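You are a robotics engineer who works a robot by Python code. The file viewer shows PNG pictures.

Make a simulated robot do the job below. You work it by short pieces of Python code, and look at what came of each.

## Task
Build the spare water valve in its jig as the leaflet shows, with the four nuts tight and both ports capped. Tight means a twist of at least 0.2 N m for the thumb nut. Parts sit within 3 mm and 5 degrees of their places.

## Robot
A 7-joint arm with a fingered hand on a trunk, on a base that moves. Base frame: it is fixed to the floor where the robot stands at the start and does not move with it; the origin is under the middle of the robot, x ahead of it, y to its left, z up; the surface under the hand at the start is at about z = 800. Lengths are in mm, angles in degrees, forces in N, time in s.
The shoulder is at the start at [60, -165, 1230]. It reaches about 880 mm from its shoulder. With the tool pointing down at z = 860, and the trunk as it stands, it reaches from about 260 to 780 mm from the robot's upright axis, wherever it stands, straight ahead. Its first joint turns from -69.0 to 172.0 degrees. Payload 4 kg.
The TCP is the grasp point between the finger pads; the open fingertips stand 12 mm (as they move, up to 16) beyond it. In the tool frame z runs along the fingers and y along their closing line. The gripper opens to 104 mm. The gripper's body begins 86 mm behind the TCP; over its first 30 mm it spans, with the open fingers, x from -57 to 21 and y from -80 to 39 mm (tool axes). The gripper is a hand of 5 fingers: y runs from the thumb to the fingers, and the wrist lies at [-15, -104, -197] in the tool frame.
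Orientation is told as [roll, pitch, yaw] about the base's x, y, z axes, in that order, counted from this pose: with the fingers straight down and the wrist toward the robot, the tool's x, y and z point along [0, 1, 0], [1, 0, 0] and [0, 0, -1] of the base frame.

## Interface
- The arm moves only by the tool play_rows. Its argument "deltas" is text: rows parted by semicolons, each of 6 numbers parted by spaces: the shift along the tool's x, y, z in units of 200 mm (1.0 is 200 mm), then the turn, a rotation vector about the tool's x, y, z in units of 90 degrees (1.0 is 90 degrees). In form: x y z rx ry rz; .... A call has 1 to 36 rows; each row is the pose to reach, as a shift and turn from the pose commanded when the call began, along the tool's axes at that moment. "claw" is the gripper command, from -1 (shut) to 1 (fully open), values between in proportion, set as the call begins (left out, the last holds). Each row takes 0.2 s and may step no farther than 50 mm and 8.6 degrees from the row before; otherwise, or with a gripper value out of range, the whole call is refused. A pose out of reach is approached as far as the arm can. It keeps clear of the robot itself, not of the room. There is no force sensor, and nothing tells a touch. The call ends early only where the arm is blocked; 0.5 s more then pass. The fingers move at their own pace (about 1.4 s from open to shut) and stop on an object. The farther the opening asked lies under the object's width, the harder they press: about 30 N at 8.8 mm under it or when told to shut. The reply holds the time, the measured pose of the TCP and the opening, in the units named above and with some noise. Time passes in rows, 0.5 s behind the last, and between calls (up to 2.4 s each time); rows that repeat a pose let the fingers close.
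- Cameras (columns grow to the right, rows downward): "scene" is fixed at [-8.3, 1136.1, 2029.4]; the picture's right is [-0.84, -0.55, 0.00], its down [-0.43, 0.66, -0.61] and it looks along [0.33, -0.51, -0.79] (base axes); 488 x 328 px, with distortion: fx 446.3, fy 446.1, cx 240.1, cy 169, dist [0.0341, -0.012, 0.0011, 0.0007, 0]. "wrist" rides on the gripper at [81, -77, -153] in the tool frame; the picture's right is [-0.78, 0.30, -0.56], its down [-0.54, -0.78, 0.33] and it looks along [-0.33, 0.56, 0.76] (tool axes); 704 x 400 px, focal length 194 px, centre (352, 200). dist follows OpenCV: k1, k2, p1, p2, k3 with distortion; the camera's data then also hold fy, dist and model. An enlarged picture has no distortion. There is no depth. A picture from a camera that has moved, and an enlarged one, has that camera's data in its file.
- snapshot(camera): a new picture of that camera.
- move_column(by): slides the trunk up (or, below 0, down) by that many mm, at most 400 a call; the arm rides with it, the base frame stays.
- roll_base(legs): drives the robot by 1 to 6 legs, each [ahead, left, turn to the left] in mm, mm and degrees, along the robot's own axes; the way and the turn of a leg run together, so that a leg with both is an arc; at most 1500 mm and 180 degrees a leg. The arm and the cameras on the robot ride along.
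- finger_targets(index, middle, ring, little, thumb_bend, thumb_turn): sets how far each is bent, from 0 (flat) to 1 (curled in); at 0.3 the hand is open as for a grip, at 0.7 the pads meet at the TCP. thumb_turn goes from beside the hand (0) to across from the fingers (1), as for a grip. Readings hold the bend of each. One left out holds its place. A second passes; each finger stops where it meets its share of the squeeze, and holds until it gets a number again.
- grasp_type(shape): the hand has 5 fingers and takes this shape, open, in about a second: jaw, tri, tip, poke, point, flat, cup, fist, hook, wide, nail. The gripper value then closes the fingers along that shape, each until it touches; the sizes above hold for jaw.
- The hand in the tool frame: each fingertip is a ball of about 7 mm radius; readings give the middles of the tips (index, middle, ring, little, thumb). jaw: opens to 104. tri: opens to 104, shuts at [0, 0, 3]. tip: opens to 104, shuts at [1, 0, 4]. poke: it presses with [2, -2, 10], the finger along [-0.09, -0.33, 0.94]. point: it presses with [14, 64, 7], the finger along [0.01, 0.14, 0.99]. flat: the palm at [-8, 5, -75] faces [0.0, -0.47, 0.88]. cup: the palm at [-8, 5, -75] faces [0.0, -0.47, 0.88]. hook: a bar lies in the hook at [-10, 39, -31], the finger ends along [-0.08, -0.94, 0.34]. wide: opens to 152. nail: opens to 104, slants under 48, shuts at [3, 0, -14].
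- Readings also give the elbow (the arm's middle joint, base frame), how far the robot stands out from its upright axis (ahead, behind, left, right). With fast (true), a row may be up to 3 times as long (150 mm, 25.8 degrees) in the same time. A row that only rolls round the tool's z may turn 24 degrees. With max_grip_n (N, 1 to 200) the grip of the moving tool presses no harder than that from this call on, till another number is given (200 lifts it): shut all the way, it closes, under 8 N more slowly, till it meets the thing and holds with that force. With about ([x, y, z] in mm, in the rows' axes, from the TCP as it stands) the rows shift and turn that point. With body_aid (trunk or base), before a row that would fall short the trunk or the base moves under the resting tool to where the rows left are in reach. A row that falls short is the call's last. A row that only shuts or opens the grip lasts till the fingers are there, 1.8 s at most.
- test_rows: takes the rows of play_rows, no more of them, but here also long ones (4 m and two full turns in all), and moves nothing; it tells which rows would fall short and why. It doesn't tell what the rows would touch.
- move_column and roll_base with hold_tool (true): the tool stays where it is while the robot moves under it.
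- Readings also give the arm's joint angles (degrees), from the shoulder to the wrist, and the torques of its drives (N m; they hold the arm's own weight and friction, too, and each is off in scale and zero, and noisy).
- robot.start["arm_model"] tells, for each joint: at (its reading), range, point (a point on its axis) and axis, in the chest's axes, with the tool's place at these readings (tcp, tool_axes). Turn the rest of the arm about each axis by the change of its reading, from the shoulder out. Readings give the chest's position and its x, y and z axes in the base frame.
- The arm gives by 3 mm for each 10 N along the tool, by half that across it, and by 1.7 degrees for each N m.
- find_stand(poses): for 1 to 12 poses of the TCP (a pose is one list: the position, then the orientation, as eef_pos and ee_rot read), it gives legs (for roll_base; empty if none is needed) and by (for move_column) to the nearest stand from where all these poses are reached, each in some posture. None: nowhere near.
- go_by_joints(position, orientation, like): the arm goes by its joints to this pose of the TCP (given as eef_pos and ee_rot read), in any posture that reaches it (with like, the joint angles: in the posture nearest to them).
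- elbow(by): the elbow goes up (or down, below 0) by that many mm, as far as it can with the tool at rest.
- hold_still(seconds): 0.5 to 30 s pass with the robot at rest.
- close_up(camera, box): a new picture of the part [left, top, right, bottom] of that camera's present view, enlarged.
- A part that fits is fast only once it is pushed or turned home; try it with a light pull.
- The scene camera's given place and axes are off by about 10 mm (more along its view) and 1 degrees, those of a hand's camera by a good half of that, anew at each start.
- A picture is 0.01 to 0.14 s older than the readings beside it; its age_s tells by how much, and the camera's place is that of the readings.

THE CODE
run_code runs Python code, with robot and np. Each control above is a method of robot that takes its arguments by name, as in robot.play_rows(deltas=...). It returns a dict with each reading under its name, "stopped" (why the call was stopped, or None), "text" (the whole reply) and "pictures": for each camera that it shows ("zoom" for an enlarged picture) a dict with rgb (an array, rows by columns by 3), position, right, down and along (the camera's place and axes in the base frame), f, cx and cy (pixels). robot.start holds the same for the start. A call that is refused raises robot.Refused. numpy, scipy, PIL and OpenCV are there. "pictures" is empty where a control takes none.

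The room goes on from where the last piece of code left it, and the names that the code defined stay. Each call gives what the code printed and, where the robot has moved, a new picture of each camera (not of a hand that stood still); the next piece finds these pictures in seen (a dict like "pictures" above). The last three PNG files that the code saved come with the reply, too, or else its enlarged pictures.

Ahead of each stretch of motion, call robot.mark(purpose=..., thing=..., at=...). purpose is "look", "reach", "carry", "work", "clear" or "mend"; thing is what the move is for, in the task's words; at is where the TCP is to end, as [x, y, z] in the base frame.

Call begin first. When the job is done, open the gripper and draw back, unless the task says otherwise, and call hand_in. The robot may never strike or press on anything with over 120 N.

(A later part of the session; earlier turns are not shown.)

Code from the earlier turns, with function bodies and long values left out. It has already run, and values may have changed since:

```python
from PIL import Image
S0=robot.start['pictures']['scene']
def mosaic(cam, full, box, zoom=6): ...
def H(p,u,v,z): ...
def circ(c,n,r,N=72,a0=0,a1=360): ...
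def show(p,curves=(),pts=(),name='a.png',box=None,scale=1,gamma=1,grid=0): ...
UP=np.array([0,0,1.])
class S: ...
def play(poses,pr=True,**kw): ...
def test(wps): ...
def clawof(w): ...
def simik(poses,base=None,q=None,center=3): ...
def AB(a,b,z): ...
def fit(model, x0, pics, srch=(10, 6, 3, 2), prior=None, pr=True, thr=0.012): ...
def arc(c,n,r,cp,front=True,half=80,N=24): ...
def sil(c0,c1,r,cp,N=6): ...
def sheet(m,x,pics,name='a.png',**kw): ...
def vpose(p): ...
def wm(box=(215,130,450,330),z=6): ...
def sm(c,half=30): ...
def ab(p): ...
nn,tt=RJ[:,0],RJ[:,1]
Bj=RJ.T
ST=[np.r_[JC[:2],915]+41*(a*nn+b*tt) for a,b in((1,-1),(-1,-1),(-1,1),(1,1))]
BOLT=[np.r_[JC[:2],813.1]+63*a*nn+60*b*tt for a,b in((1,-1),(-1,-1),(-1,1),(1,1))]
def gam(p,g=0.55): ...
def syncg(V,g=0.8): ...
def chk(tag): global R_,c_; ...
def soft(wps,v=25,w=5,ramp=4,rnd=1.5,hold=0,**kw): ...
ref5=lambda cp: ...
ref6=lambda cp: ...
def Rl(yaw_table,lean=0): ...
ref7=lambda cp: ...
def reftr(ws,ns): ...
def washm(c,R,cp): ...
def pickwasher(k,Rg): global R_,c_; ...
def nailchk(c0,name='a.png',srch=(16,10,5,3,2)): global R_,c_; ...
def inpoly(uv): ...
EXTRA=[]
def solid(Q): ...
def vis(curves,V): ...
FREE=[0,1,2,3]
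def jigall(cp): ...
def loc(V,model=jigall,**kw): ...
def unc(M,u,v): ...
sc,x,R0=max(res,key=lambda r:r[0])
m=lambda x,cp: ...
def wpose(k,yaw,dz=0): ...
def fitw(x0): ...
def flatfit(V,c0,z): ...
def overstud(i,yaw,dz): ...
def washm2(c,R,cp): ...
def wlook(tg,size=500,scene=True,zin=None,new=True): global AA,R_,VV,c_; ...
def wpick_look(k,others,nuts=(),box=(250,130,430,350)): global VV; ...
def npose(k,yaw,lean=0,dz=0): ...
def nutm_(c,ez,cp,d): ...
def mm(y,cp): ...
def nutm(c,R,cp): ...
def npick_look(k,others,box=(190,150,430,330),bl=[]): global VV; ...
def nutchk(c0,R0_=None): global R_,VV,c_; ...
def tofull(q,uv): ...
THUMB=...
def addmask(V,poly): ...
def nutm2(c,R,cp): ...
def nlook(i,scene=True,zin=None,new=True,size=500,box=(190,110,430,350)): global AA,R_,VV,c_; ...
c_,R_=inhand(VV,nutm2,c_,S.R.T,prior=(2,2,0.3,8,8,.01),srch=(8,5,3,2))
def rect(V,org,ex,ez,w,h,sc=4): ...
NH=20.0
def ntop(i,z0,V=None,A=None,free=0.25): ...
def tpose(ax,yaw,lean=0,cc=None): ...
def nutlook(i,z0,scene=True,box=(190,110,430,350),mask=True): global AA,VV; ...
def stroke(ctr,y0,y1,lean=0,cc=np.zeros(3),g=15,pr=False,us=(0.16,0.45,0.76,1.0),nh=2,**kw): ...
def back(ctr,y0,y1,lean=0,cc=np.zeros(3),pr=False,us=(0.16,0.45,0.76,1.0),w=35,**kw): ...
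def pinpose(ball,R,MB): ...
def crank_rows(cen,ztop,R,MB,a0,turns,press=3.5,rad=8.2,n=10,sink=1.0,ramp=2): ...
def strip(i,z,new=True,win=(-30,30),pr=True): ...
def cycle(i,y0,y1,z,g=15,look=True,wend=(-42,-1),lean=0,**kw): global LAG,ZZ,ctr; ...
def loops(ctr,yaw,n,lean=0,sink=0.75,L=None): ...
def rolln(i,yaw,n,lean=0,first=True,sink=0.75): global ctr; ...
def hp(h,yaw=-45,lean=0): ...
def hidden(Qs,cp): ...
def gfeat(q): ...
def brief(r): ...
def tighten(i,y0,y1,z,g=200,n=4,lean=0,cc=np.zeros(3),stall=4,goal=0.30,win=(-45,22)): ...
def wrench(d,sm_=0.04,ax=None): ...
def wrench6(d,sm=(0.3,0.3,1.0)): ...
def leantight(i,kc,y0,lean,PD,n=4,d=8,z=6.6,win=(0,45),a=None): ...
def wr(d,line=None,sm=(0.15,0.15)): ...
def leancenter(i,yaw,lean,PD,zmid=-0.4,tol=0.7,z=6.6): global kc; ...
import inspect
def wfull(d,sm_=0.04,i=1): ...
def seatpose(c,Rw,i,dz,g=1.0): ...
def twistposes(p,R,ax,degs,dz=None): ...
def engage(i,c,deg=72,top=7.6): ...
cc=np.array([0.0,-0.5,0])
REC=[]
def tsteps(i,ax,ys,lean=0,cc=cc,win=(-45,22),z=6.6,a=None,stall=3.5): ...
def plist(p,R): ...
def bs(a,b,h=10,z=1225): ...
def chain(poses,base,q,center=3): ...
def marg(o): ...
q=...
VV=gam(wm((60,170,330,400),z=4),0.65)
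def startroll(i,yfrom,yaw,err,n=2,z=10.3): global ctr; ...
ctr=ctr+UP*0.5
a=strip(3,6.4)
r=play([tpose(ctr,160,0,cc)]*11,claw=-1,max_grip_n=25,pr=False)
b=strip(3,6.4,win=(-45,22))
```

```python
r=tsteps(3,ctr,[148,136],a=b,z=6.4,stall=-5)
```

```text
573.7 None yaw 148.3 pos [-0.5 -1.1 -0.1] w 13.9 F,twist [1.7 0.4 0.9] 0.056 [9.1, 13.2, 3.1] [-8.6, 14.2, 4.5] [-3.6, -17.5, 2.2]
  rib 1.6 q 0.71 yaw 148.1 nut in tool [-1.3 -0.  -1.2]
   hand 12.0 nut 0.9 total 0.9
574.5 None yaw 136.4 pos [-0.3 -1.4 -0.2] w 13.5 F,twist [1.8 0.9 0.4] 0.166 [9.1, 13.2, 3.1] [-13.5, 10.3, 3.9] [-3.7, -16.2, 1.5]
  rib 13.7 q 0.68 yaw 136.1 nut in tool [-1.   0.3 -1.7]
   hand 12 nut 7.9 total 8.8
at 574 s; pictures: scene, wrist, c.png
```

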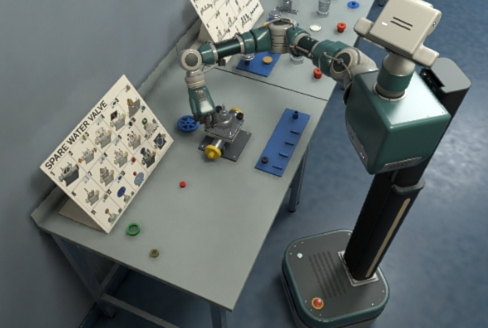

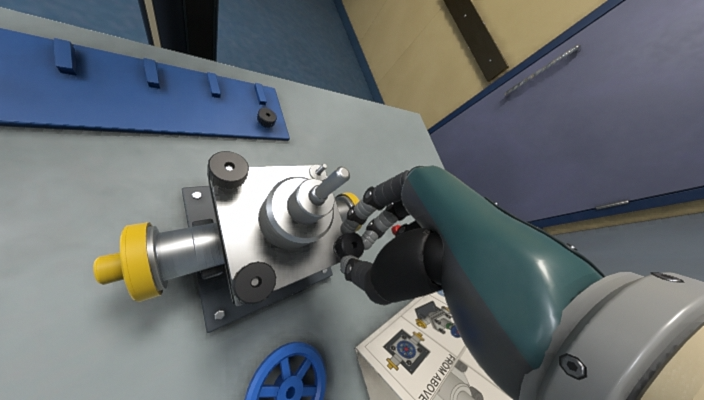

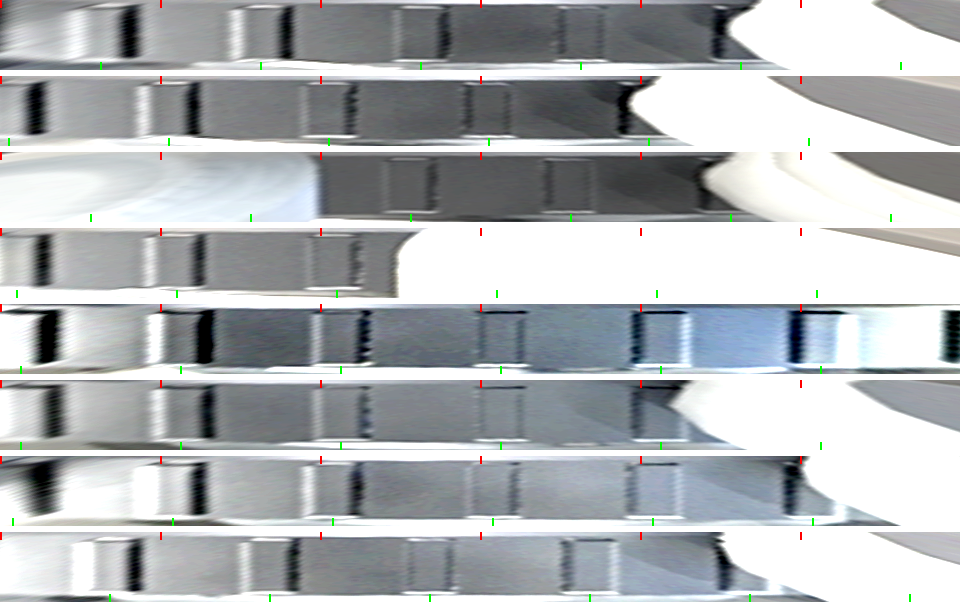

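```python
r=tsteps(3,ctr,[124,112],a=13.7,z=6.4,stall=3,win=(-45,10))
```

```text
575.3 None yaw 124.5 pos [-0.4 -1.1 -0.5] w 12.4 F,twist [ 2.2  0.2 -0.6] 0.159 [10.1, 11.4, 3.4] [-13.5, 10.3, 3.9] [-5.4, -16.5, 2.5]
  rib 6.1 q 0.69 yaw 124.3 nut in tool [-0.4 -0.1 -2.5]
   hand 12.0 nut 7.6 total 7.6
576.2 None yaw 112.8 pos [-1.3 -1.4 -0.6] w 13.7 F,twist [ 3.5 -1.1  0.1] 0.281 [7.2, 12.5, 3.6] [-14.7, 9.4, 2.6] [-5.4, -16.5, 2.5]
  rib 13.4 q 0.69 yaw 112.5 nut in tool [-1.8  0.5 -1.5]
   hand 12 nut 12.7 total 20.3
at 576 s; pictures: scene, wrist, c.png
```

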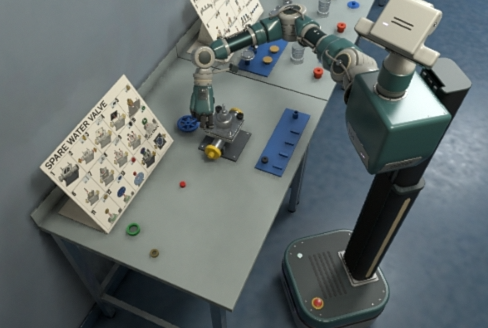

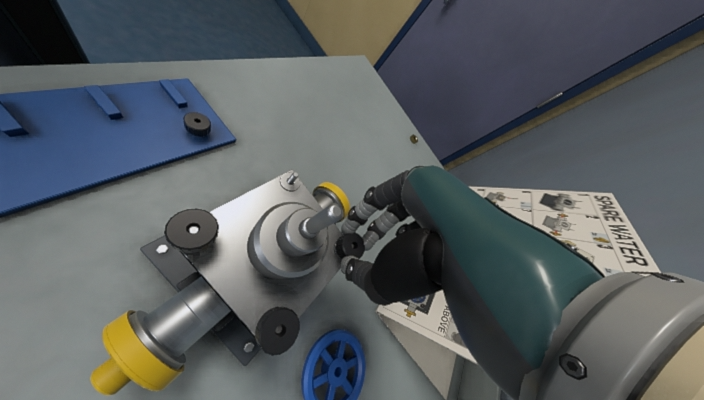

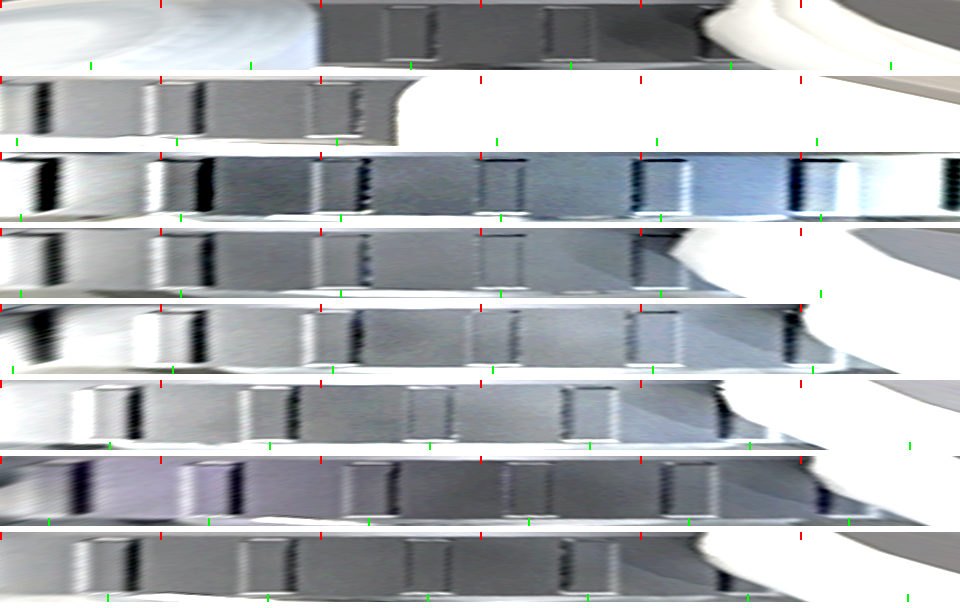

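```python
r=tsteps(3,ctr,[101],a=13.4,z=6.4,stall=3,win=(0,28));b=(13.4-REC[-1][3])%20
if REC[-1][3]>3 and r['gripper_width']>11.5: r=tsteps(3,ctr,[90],a=b,z=6.4,stall=3,win=(-50,-5))
```

```text
577.1 None yaw 101.0 pos [4.2 1.  2.1] w 13.2 F,twist [-9.   1.   1.1] 0.007 [8.1, 15.4, 4.2] [-8.7, 8.4, 3.1] [-3.1, -16.4, 2.1]
  rib 14.7 q 0.79 yaw 100.8 nut in tool [ 4.6 -0.6 -1.7]
   hand 11.0 nut -1.3 total -1.3
at 577 s; pictures: scene, wrist, c.png
```

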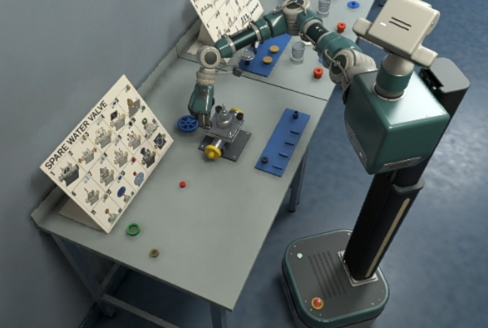

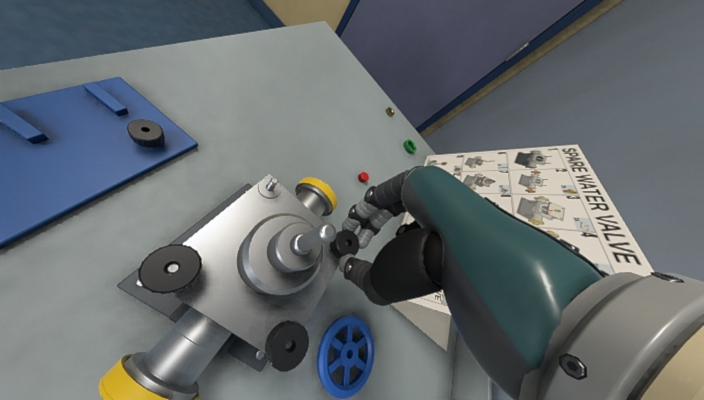

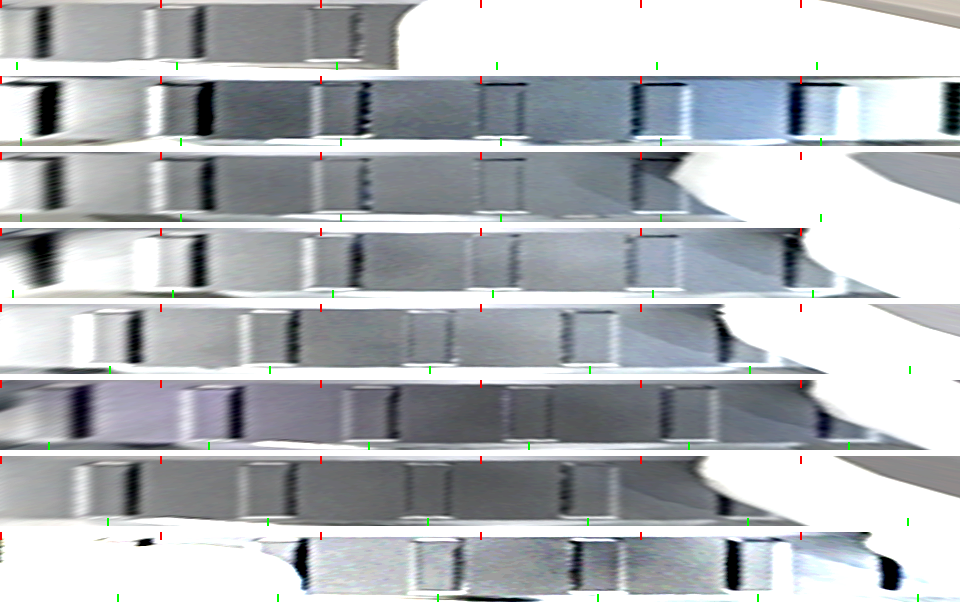

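```python
pn,Rn=npose('n4',158,0,0)
pc=ctr.copy();Rc=S.R.copy()
robot.mark(purpose='clear',thing='thumb nut',at=[float(v) for v in pc+UP*40])
r=play([(pc,Rc)]*2,claw=clawof(42),pr=False);brief(r)
FLph=strip(3,6.4,win=(0,28))
FREE.remove(3);EXTRA.append((ST[3][:2],13,901,922))
wps=[(pc+UP*30+tt*3,Rl(105)),(AB(675,258,965),Rl(118)),(AB(560,232,945),Rl(142)),(pn+UP*70,Rl(156)),(pn+UP*28,Rn)]
test(wps+[(pn,Rn),(pn+UP*120,Rl(180)),(ST[2]+UP*70-nn*20+tt*10,Rl(215)),(ST[2]+UP*30,Rl(245)),(ST[2]+UP*5,Rl(250)),(ST[2]+UP*5,Rl(215)),(ST[2]+UP*5,Rl(180))])
robot.mark(purpose='reach',thing='thumb nut',at=[float(v) for v in pn])
r=soft(wps,v=34,w=7,ramp=3,rnd=1.0,pr=False);brief(r);print(r['joint angles'])
ph,Rh=npick_look('n4',[],box=(230,150,420,310))
Image.fromarray(VV['rgb']).save('a.png')
```

```text
578.7 None yaw 101.0 pos [-0.7 -0.2  0.6] w 41.5 F,twist [ 0. -0. -0.] -0.018 [8.6, 27.8, 4.0] [-9.1, 28.1, 3.5] [-1.6, -29.0, 2.6]
  rib 15.1 q 0.8 yaw 100.9 nut in tool [-0.2  0.3 -2.5]
every row is in reach

581.8 None yaw 158.2 pos [-0.7 -0.3  0.8] w 41.5 F,twist [ 0.1 -0.8  1.3] -0.01 [8.6, 27.8, 4.0] [-9.1, 28.1, 3.5] [-1.6, -29.0, 2.6]
[22.5, 78.9, -50.2, 121.1, 105.4, -69.6, -91.8]
locate [ 1.25 -0.15 -0.1   0.   -0.   -0.  ] med 0.18 n 34
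nut in tool [-1.21 -1.02 25.28] arm err [-0.63 -0.5   0.29]
at 582 s; pictures: scene, wrist, c.png, b.png, a.png
```

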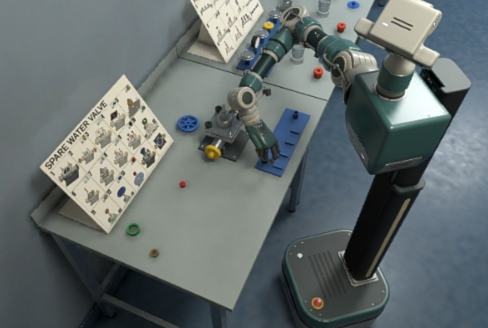

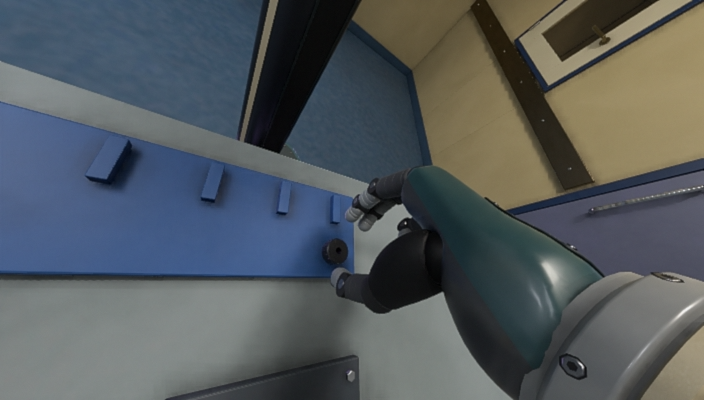

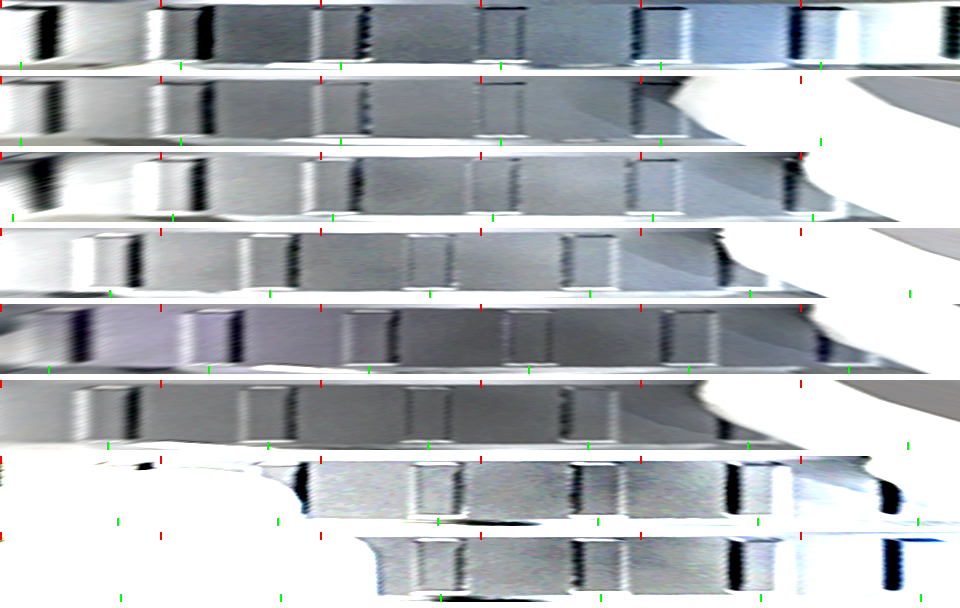

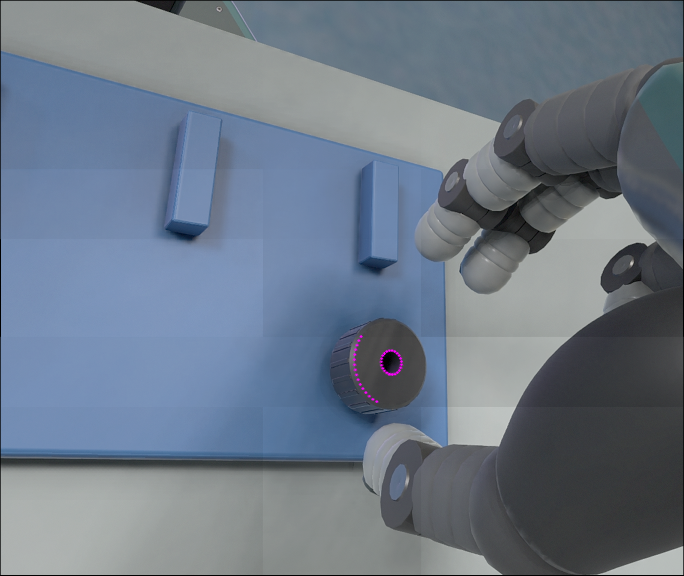

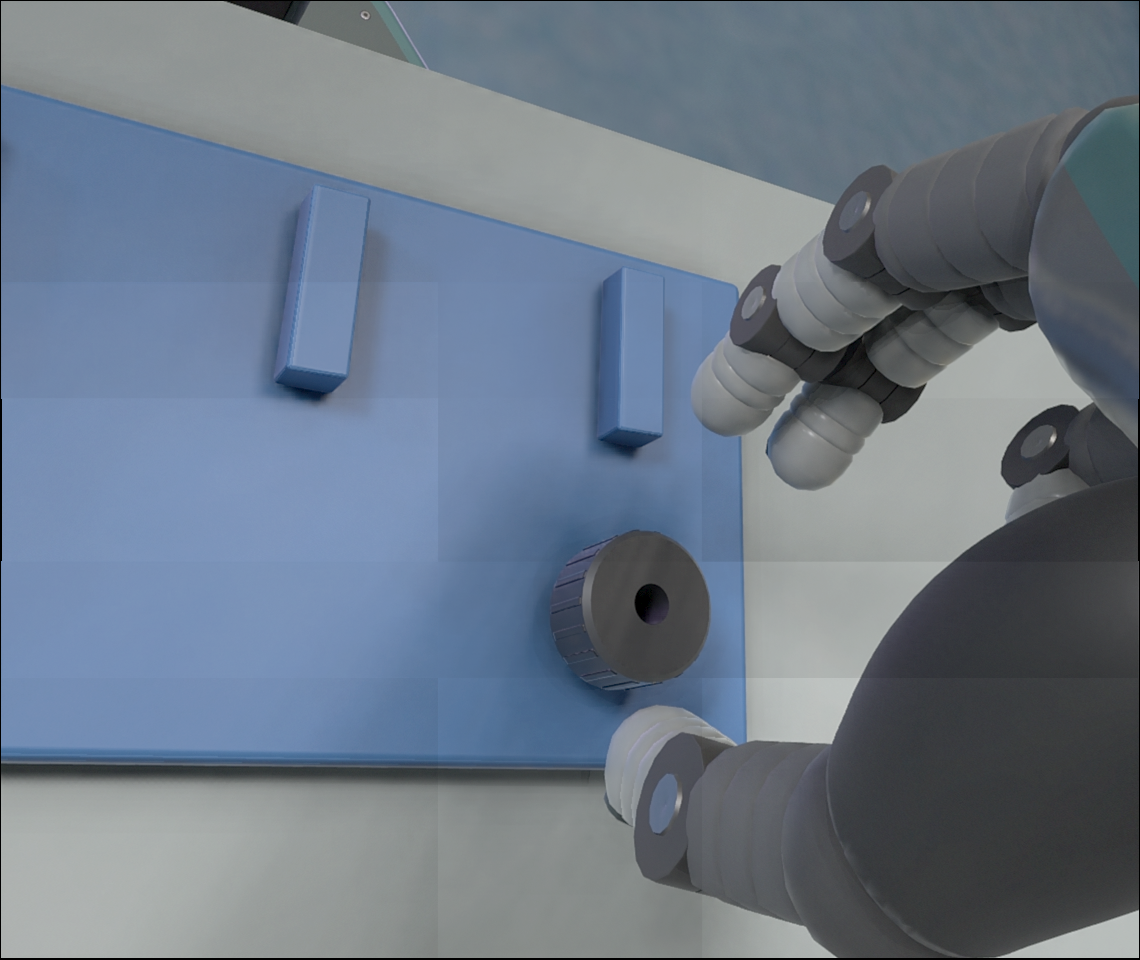

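```python
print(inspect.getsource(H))
for uv in ((617,430),(661,433),(622,269),(663,277)):
    q=H(VV,uv,818.0) if True else None
    q=np.array(q).ravel();print(uv,ab(q),(Rh.T@(q-ph)).round(1))
q=np.array(H(VV,(598,437),805.0)).ravel();print(ab(q),(Rh.T@(q-ph)).round(1))
Image.fromarray(VV['rgb']).save('a.png')
```

```text
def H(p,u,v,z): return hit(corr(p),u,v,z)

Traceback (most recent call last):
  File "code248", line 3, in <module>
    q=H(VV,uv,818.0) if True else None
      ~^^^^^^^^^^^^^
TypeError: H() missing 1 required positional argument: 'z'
at 582 s; pictures: none, as the robot has not moved
```

```python
for z in (815,818):
  for uv in ((617,430),(661,433),(622,269),(663,277)):
    q=np.array(H(VV,uv[0],uv[1],z)).ravel();print(uv,ab(q),(Rh.T@(q-ph)).round(1))
q=np.array(H(VV,635,447,805.0)).ravel();print('foot',ab(q),(Rh.T@(q-ph)).round(1))
Image.fromarray(VV['rgb']).save('a.png')
```

```text
(617, 430) [467. 190. 815.] [11.7 30.1 38.6]
(661, 433) [466. 199. 815.] [ 3.2 34.6 38.6]
(622, 269) [434. 190. 815.] [24.  61.1 38.8]
(663, 277) [433. 199. 815.] [15.4 65.2 38.8]
(617, 430) [468. 188. 818.] [12.8 28.5 35.6]
(661, 433) [467. 198. 818.] [ 4.4 32.9 35.6]
(622, 269) [435. 188. 818.] [24.9 59.  35.7]
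(663, 277) [435. 198. 818.] [16.5 63.1 35.8]
foot [466. 199. 805.] [ 3.1 34.3 48.6]
at 582 s; pictures: a.png
```

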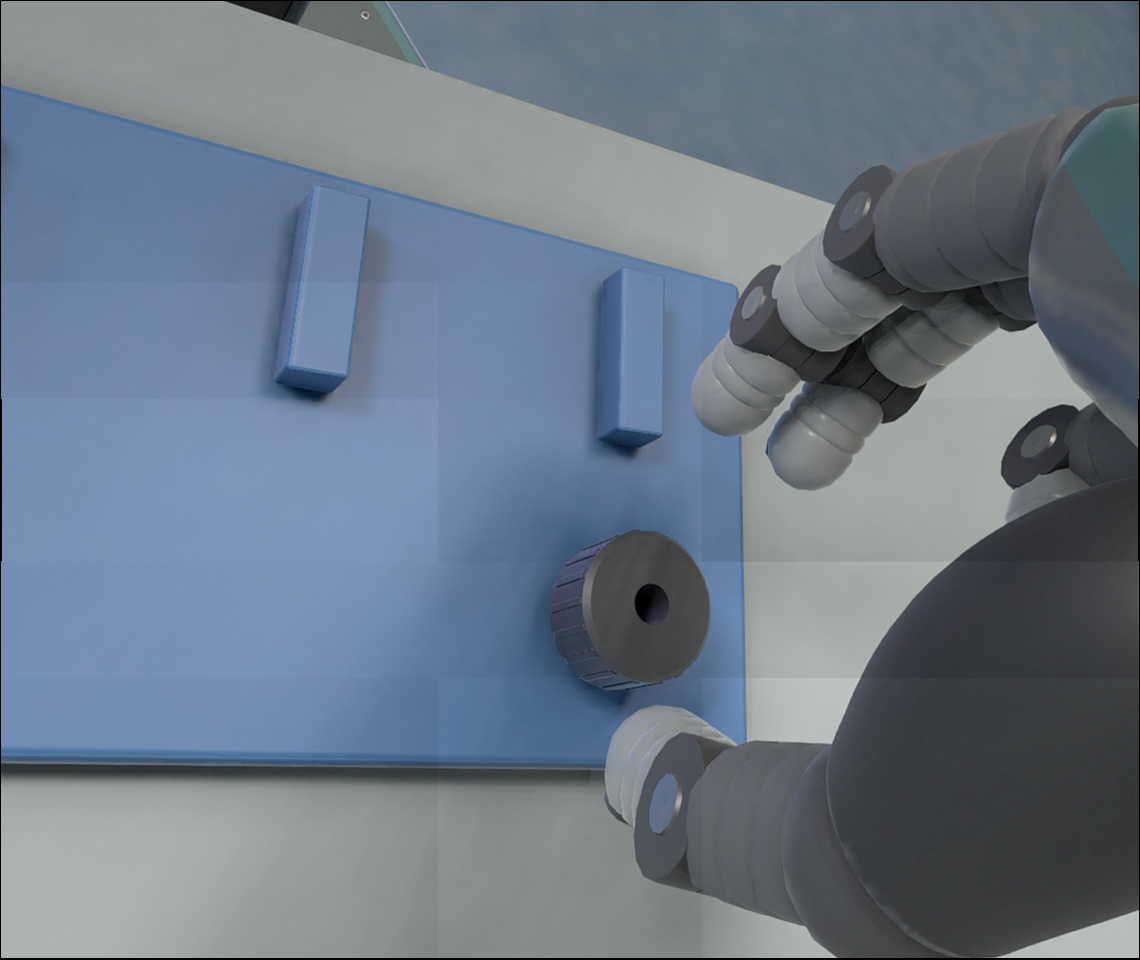

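```python
p1=S.p-UP*27.8+Rn[:,0]*(-0.7)+Rn[:,1]*(-0.9)
r=soft([(p1,Rn)],v=10,ramp=2,pr=False,claw=clawof(32));brief(r)
r=play([(S.p,S.R)]*3,claw=-1,max_grip_n=8,pr=False);brief(r)
nutchk(np.array([-0.5,-0.5,-2.6]))
```

```text
583.1 None yaw 158.3 pos [-0.5 -0.3 -1.3] w 31.5 F,twist [ 0.4 -0.3  0.4] 0.013 [9.7, 23.6, 4.1] [-8.2, 22.8, 4.8] [-0.2, -24.2, 3.4]
584.6 None yaw 158.3 pos [-0.5 -0.3 -1. ] w 19.3 F,twist [ 0.3 -0.3  1. ] -0.003 [10.1, 16.3, 3.9] [-8.4, 16.9, 3.6] [0.4, -15.6, 3.7]
fit [-1.23  1.11 -2.6  -7.69  3.48 -0.  ] med 0.44 n 52
in hand [-1.23  1.11 -2.6 ] tilt [8.4  0.34]
at 585 s; pictures: scene, wrist, a.png
```

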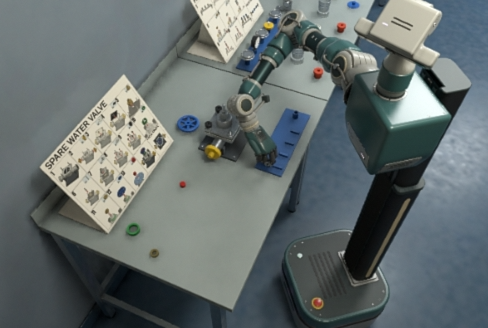

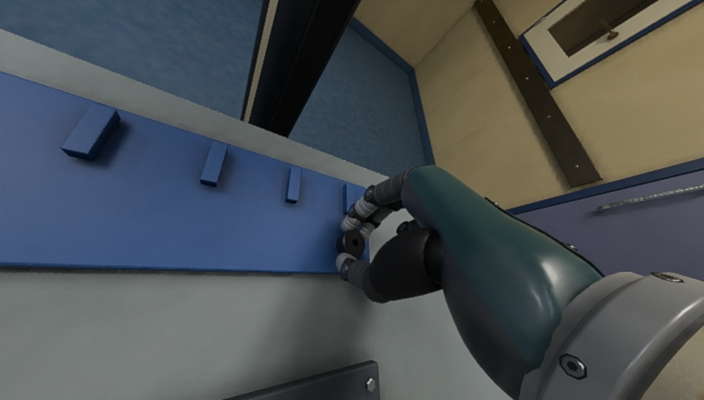

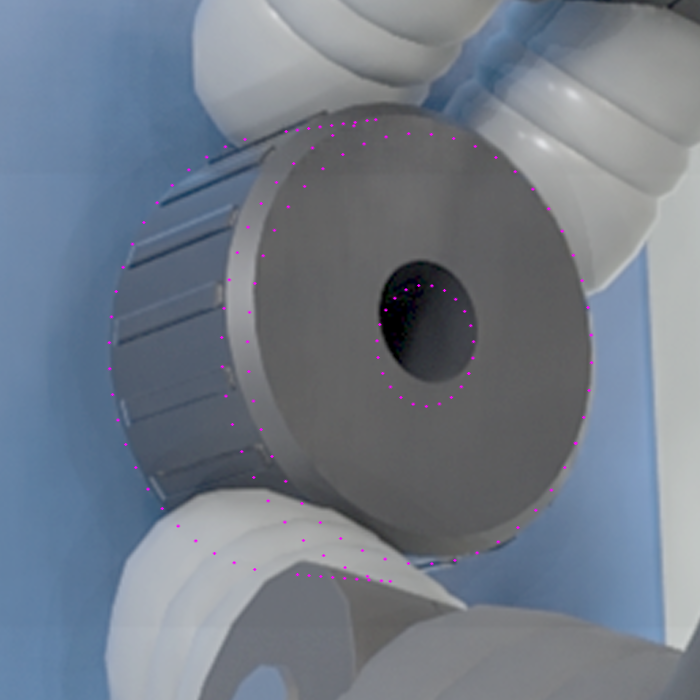

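```python
nutchk(np.array([-1.2,2.3,-2.6]))
```

```text
fit [-0.78  2.35 -2.78  1.63  0.48  0.  ] med 0.21 n 97
in hand [-0.78  2.35 -2.78] tilt [-1.33  1.05]
at 585 s; pictures: a.png
```

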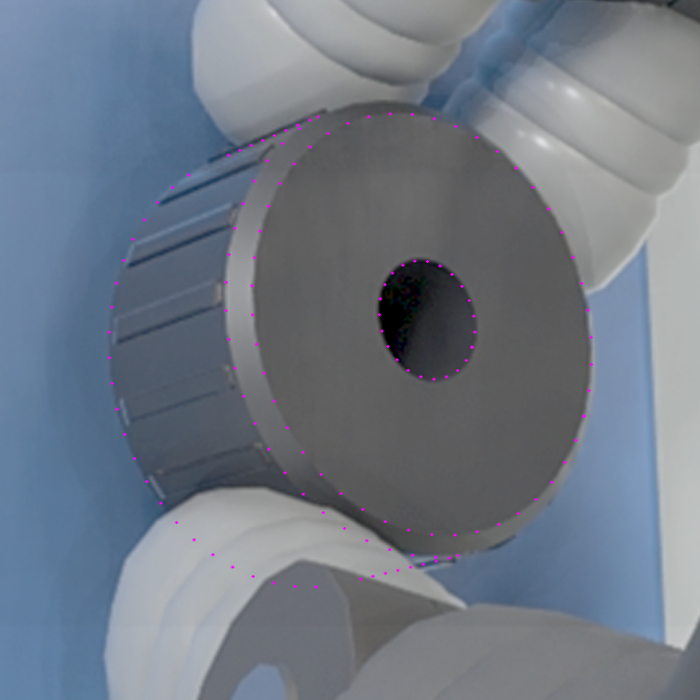

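```python
wrench.i=2
pt_,Rt_=overstud(2,248,NH+8)
robot.mark(purpose='carry',thing='thumb nut',at=[float(v) for v in pt_-UP*17])
p0=S.p.copy();wps=[(p0+UP*25,S.R),(p0+UP*90+nn*12+tt*8,Rl(180)),(AB(575,215,962),Rl(215)),(pt_+UP*16,Rl(244)),(pt_,Rt_)]
test(wps+[(ST[2]+UP*5,Rl(248))])
r=soft(wps,v=32,w=7,ramp=3,rnd=1.0,hold=1,pr=False);brief(r);print(r['joint angles'])
nutchk(c_,R_)
c,Rw=nlook(2,zin=c_[2],scene=False)
```

```text
every row is in reach

588.7 None yaw -112.0 pos [-0.6 -1.3  2.5] w 0.1 F,twist [-0.1 -0.  -0.1] 0.026 [8.6, 2.8, 3.9] [-9.4, 3.1, 3.0] [0.2, -4.1, 1.8]
[89.0, 61.0, -103.2, 108.1, 96.4, -111.9, -161.2]
fit [-1.39  2.77 -2.74 -0.06 -7.83 -0.  ] med 0.3 n 27
in hand [-1.39  2.77 -2.74] tilt [ 6.21 -4.2 ]
locate [ 0.12  0.35 -0.59  0.01  0.01  0.07] med 0.4 n 198
score 0.08 top [-0.6 -1.6 30.1] bottom [-3.12 -1.37 10.26] tilt [ 7.23 -0.66] in hand [-1.79  3.01 -2.74] arm err [ 0.58 -1.37  2.15]
at 589 s; pictures: scene, wrist, b.png, a.png
```

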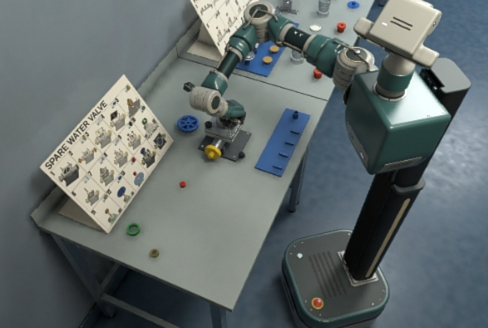

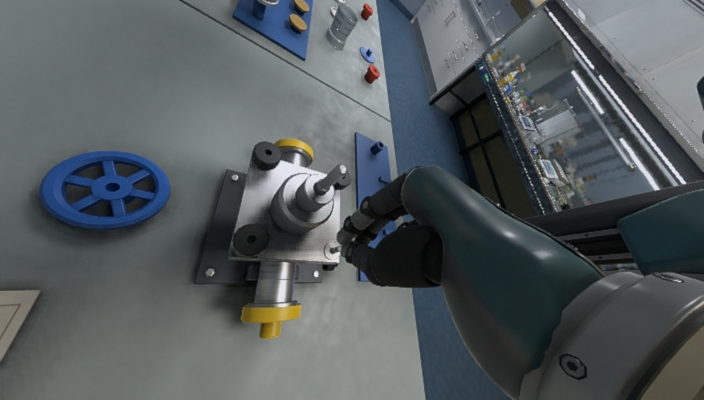

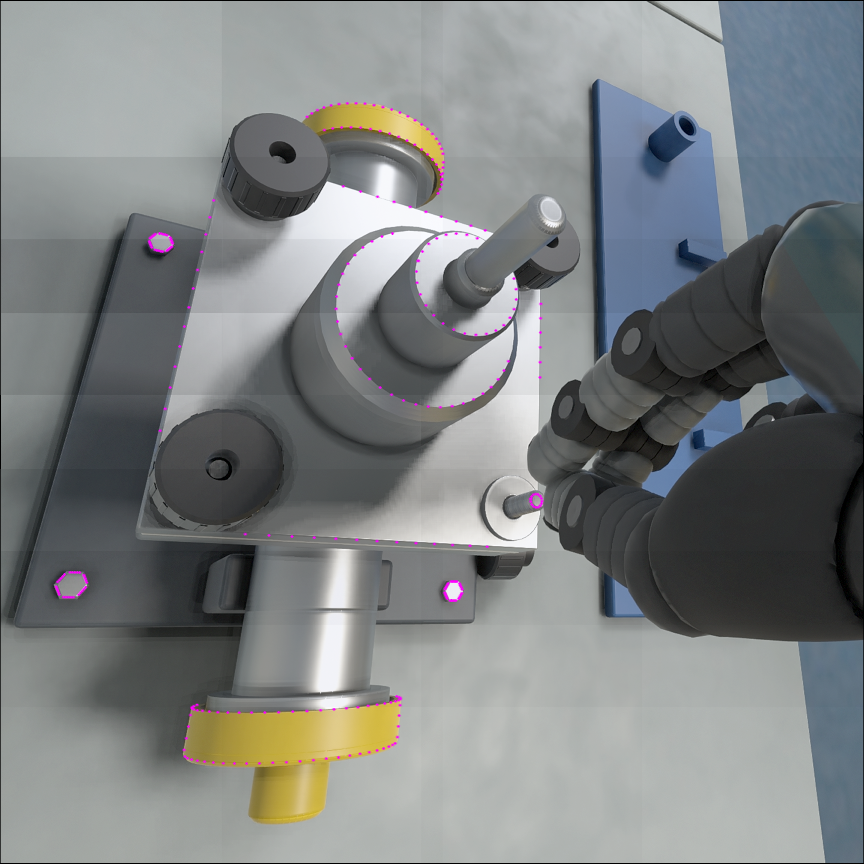

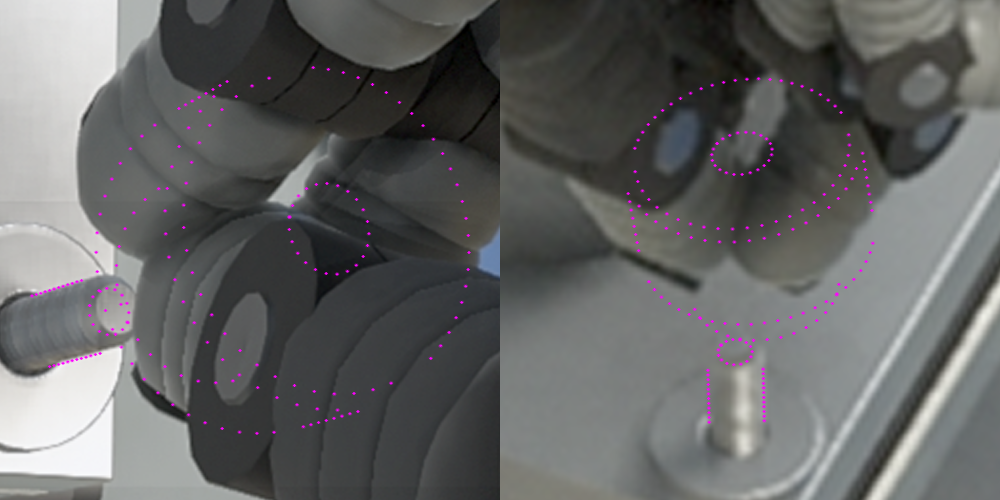

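```python
A=mosaic('scene',S0,[241-40.6,156-27.3,241+40.7,156+27.3]);AA=gam(A,0.6);Image.fromarray(AA['rgb']).resize((976,656),Image.BICUBIC).save('a.png')
V2=gam(wm((290,230,370,290)),0.55);Image.fromarray(V2['rgb']).resize((960,720),Image.BICUBIC).save('b.png')
print(AA['rgb'].shape,V2['rgb'].shape)
```

```text
(327, 487, 3) (360, 480, 3)
at 589 s; pictures: a.png, b.png
```

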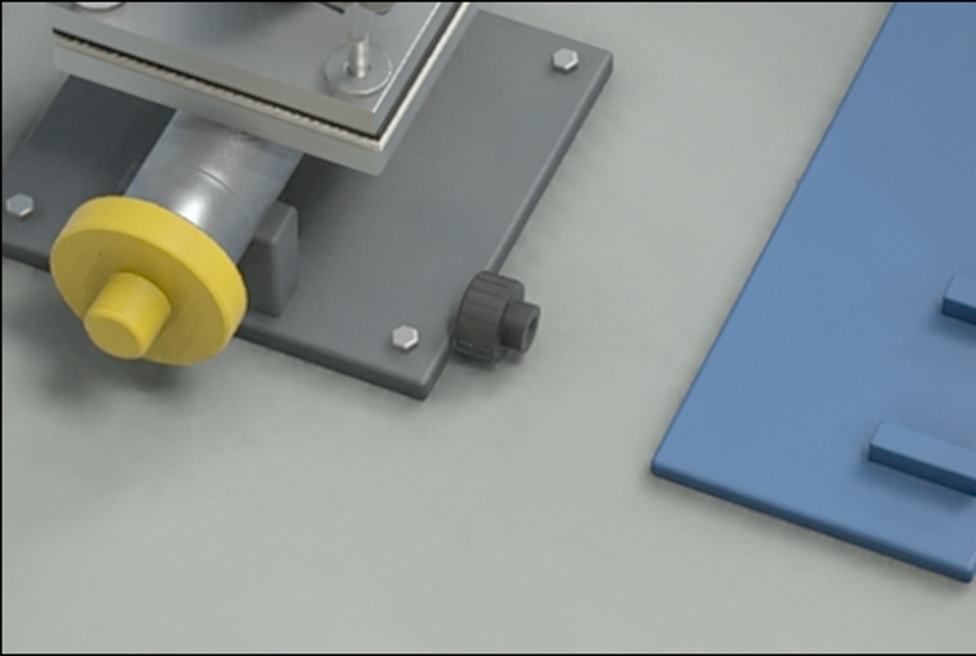

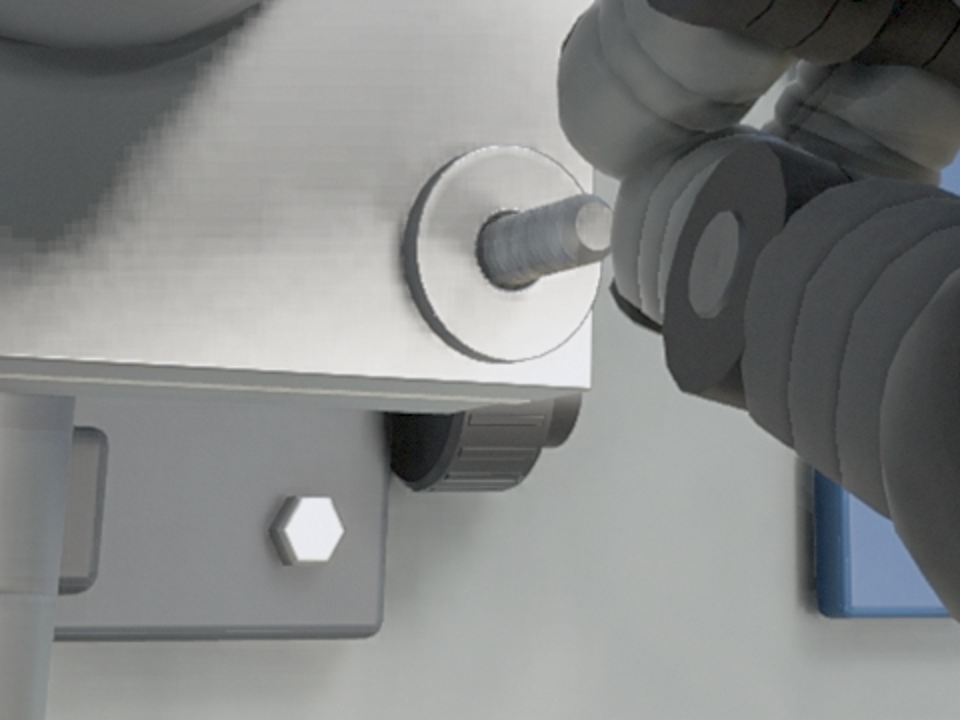

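```python
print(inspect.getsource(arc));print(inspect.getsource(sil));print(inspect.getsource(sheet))
V2=gam(wm((190,110,430,350)),0.6);cv=loc(V2);addmask(V2,THUMB)
q=np.array(H(AA,490/2.004,315/2.004,812.8)).ravel();print(ab(q))
def lying(x,cp):
    e=np.cos(np.radians(x[2]))*nn+np.sin(np.radians(x[2]))*tt;c=AB(x[0],x[1],812.9)  # c: centre of top face, e: hub->top
    out=sil(c-e*1.0,c-e*13,12.7,cp,10)
    if (cp-c)@e<0: out+=[circ(c-e*NH,e,3.25,16),circ(c-e*NH,e,7.3,24),arc(c-e*1.0,e,12.6,cp,True,80,24),arc(c-e*13,e,12.6,cp,True,80,24)]+sil(c-e*15,c-e*19.5,7.5,cp,5)
    else:
        d=[arc(c-e*0.3,e,12.0,cp,True,80,24),arc(c-e*13,e,12.6,cp,True,80,24),arc(c-e*NH,e,7.4,cp,True,80,16)];out=vis(out+d,V2)
    return out
a0_=ab(q);x=fit(lying,[a0_[0]+6.5,a0_[1],0],[AA,V2],srch=(10,6,4,2),prior=(4,4,8));print(x)
sheet(lying,x,[AA,V2],'a.png',size=500,pad=15);LY=x
```

```text
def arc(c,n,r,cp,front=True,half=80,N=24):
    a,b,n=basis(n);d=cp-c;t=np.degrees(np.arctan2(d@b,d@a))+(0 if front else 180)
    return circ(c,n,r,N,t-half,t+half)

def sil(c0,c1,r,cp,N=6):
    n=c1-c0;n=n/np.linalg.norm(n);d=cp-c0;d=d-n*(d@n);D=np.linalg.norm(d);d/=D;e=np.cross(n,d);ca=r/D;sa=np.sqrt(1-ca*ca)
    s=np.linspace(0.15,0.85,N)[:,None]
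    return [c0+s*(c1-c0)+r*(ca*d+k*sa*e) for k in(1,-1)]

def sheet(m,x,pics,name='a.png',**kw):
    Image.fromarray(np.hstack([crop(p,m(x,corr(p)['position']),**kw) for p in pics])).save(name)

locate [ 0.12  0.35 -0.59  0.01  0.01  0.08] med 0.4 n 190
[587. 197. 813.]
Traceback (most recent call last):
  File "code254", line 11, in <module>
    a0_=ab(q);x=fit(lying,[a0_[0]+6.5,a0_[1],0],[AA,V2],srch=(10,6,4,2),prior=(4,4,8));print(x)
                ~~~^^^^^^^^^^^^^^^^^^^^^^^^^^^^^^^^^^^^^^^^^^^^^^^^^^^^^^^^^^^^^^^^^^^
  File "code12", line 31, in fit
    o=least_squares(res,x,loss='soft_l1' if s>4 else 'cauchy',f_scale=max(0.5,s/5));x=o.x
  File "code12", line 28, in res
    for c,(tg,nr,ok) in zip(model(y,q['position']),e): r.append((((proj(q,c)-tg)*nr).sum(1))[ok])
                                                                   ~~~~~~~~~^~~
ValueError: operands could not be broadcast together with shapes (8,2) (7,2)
at 589 s; pictures: 3537_zoom.png, 3538_zoom.png, 3539_zoom.png
```

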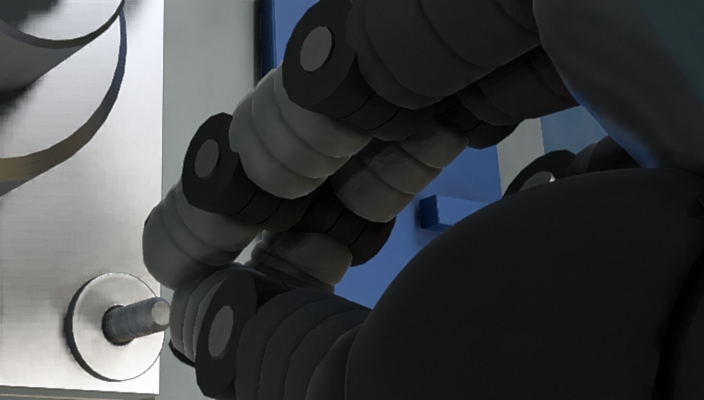

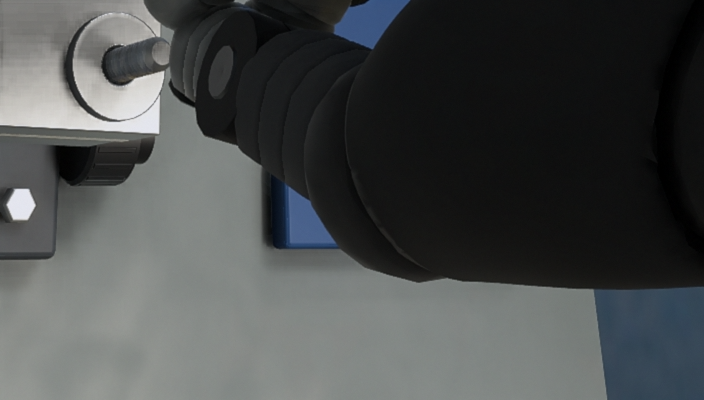

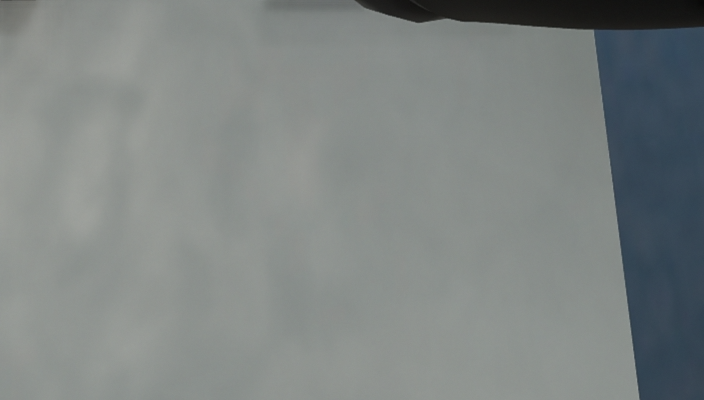

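```python
x=fit(lying,[593.5,197,0],[AA],srch=(10,6,4,2),prior=(4,4,8));print(x)
sheet(lying,x,[AA,V2],'a.png',size=500,pad=25);LY=x
print([ab(b_) for b_ in BOLT])
```

```text
fit [594.6  197.     1.36] med 0.2 n 75
[594.6  197.     1.36]
[array([733.,  94., 813.]), array([607.,  94., 813.]), array([607., 214., 813.]), array([733., 214., 813.])]
at 589 s; pictures: a.png
```

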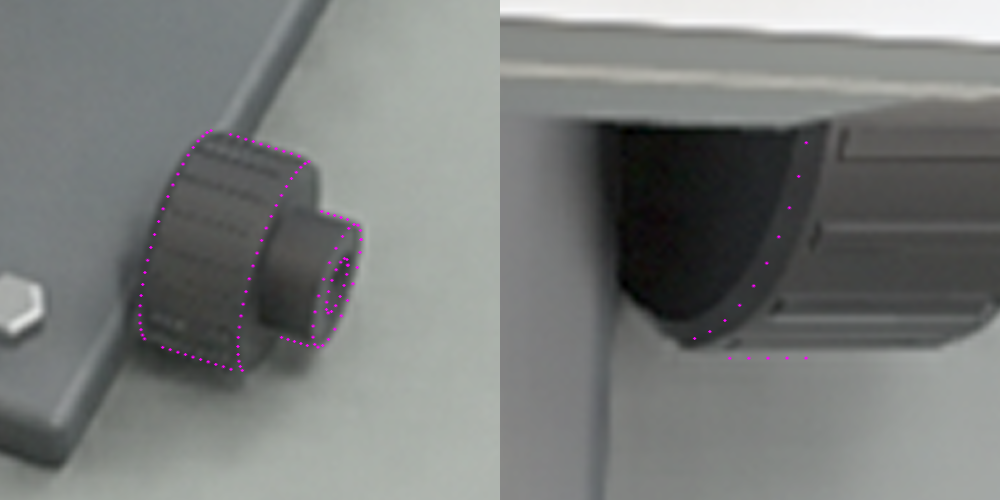

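```python
MT=np.array([-9.0,14.5,4.0])
def mpose(a,b,z,R): return (AB(a,b,z)-R@MT,R)
for yw,ln in ((248,-30),(255,-30),(262,-30)):
    Rm=Rl(yw,ln)
    wps=[(AB(590,208,945),Rl((248+yw)/2,-10)),mpose(562,197,905,Rm),mpose(590,197,852,Rm),mpose(604,196.7,837,Rm),mpose(605,196.7,822,Rm),mpose(588,196.5,827,Rm),mpose(570,196.2,830,Rm),(AB(566,196,850),Rl(240)),(AB(566,196,817),Rl(240))]
    test(wps);simik(wps[1::3])
    for nm,pt in (('index',[9,14.5,4]),('thumb',[0,-15,3]),('thumbup',[10,-45,-35]),('cam',[81,-77,-153]),('little',[-50,15,-38]),('wrist',[-15,-104,-197])): print(nm,ab(wps[4][0]+Rm@np.array(pt)),end='; ')
    print()
Image.fromarray(S.w['rgb']).save('a.png')
```

```text
every row is in reach

[527. 306. 913.] [  30.    0. -102.] [  94.   43. -124.  121.   88. -106. -120.] 0.0 0.0
[569. 314. 830.] [  30.    0. -102.] [  84.   42. -125.  107.   78. -100. -129.] 0.0 0.0
[522. 293. 850.] [   0.    0. -110.] [  83.   58. -114.  110.   95.  -95. -149.] 0.0 0.0
index [619. 191. 831.]; thumb [623. 221. 827.]; thumbup [624. 253. 865.]; cam [ 639.  282. 1003.]; little [552. 217. 838.]; wrist [551. 346. 993.]; 
every row is in reach

[525. 307. 913.] [ 30.   0. -95.] [  95.   43. -126.  125.   84. -106. -123.] 0.0 0.0
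[568. 315. 830.] [ 30.   0. -95.] [  84.   42. -126.  110.   73. -101. -131.] 0.0 0.0
[522. 293. 850.] [   0.    0. -110.] [  83.   58. -114.  110.   95.  -95. -149.] 0.0 0.0
index [620. 193. 831.]; thumb [620. 223. 827.]; thumbup [617. 255. 865.]; cam [ 628.  285. 1003.]; little [550. 211. 838.]; wrist [534. 339. 993.]; 
every row is in reach

[523. 308. 913.] [ 30.   0. -88.] [  95.   42. -128.  128.   80. -107. -126.] 0.0 0.0
[566. 315. 830.] [ 30.   0. -88.] [  84.   42. -128.  114.   68. -101. -134.] 0.0 0.0
[522. 293. 850.] [   0.    0. -110.] [  83.   58. -114.  110.   95.  -95. -149.] 0.0 0.0
index [620. 195. 831.]; thumb [616. 225. 827.]; thumbup [610. 256. 865.]; cam [ 617.  287. 1003.]; little [549. 204. 838.]; wrist [517. 329. 993.];
at 589 s; pictures: scene, wrist, a.png
```

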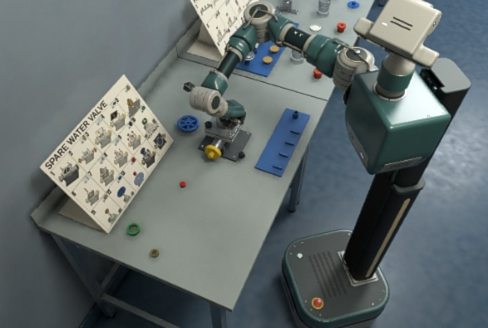

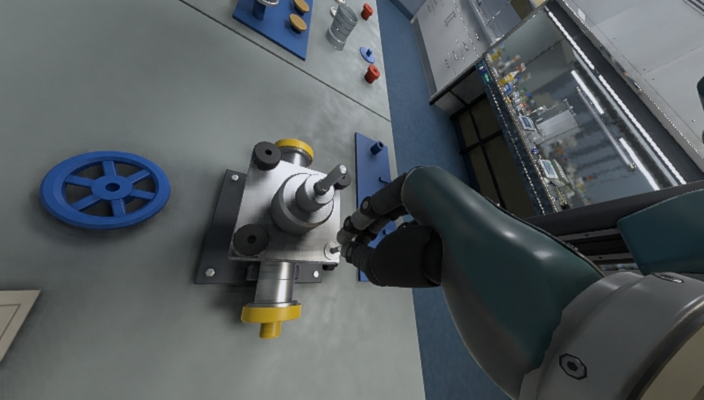

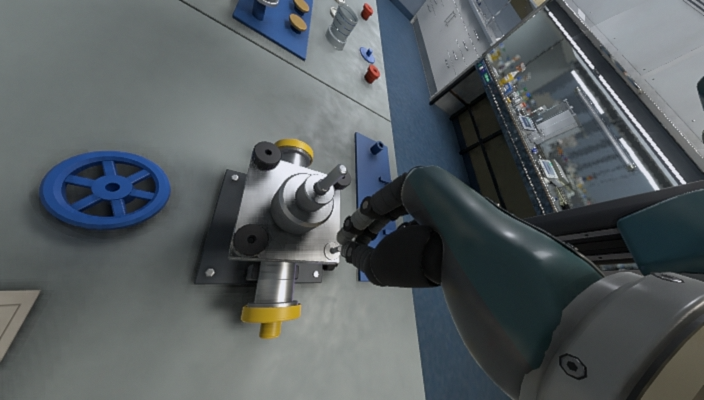

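```python
Rm=Rl(258,-30);MT=np.array([-9.0,17.0,4.0]);syncg(V2,0.6)
wps=[(AB(592,212,948),Rl(252,-10)),mpose(564,197,905,Rm),mpose(590,197,853,Rm),mpose(603,196.7,838,Rm)]
robot.mark(purpose='mend',thing='thumb nut',at=[float(v) for v in mpose(570,196.2,830,Rm)[0]])
r=soft(wps,v=24,w=6,ramp=3,rnd=0.8,pr=False,claw=clawof(20));brief(r);print(r['joint angles'])
VV=gam(wm((190,110,430,350)),0.6);cv=loc(VV);ph,Rh=vpose(VV);print('arm err',Bj@(ph-S.p),'middle tip',Bj@(ph+Rh@np.array(r['fingertips'][1])))
show(VV,cv+[circ(AB(594.6,197,812.9),nn,11.6,30)],name='b.png',scale=0.6)
AA=gam(sm(AB(590,197,820)),0.6);Image.fromarray(AA['rgb']).resize((976,656),Image.BICUBIC).save('a.png')
```

```text
591.6 None yaw -101.5 pos [-0.2 -0.2 -1.6] w 19.6 F,twist [0.2 0.6 0. ] -0.003 [9.9, 16.6, 3.4] [-9.0, 17.1, 4.0] [0.0, -18.5, 2.6]
[86.1, 41.1, -127.4, 113.8, 73.1, -101.7, -130.7]
locate [-0.64  0.05 -0.9  -0.1   0.04  0.05] med 0.39 n 112
arm err [ 0.58 -0.14 -2.58] middle tip [603.65 196.39 835.45]
at 592 s; pictures: scene, wrist, b.png, a.png
```

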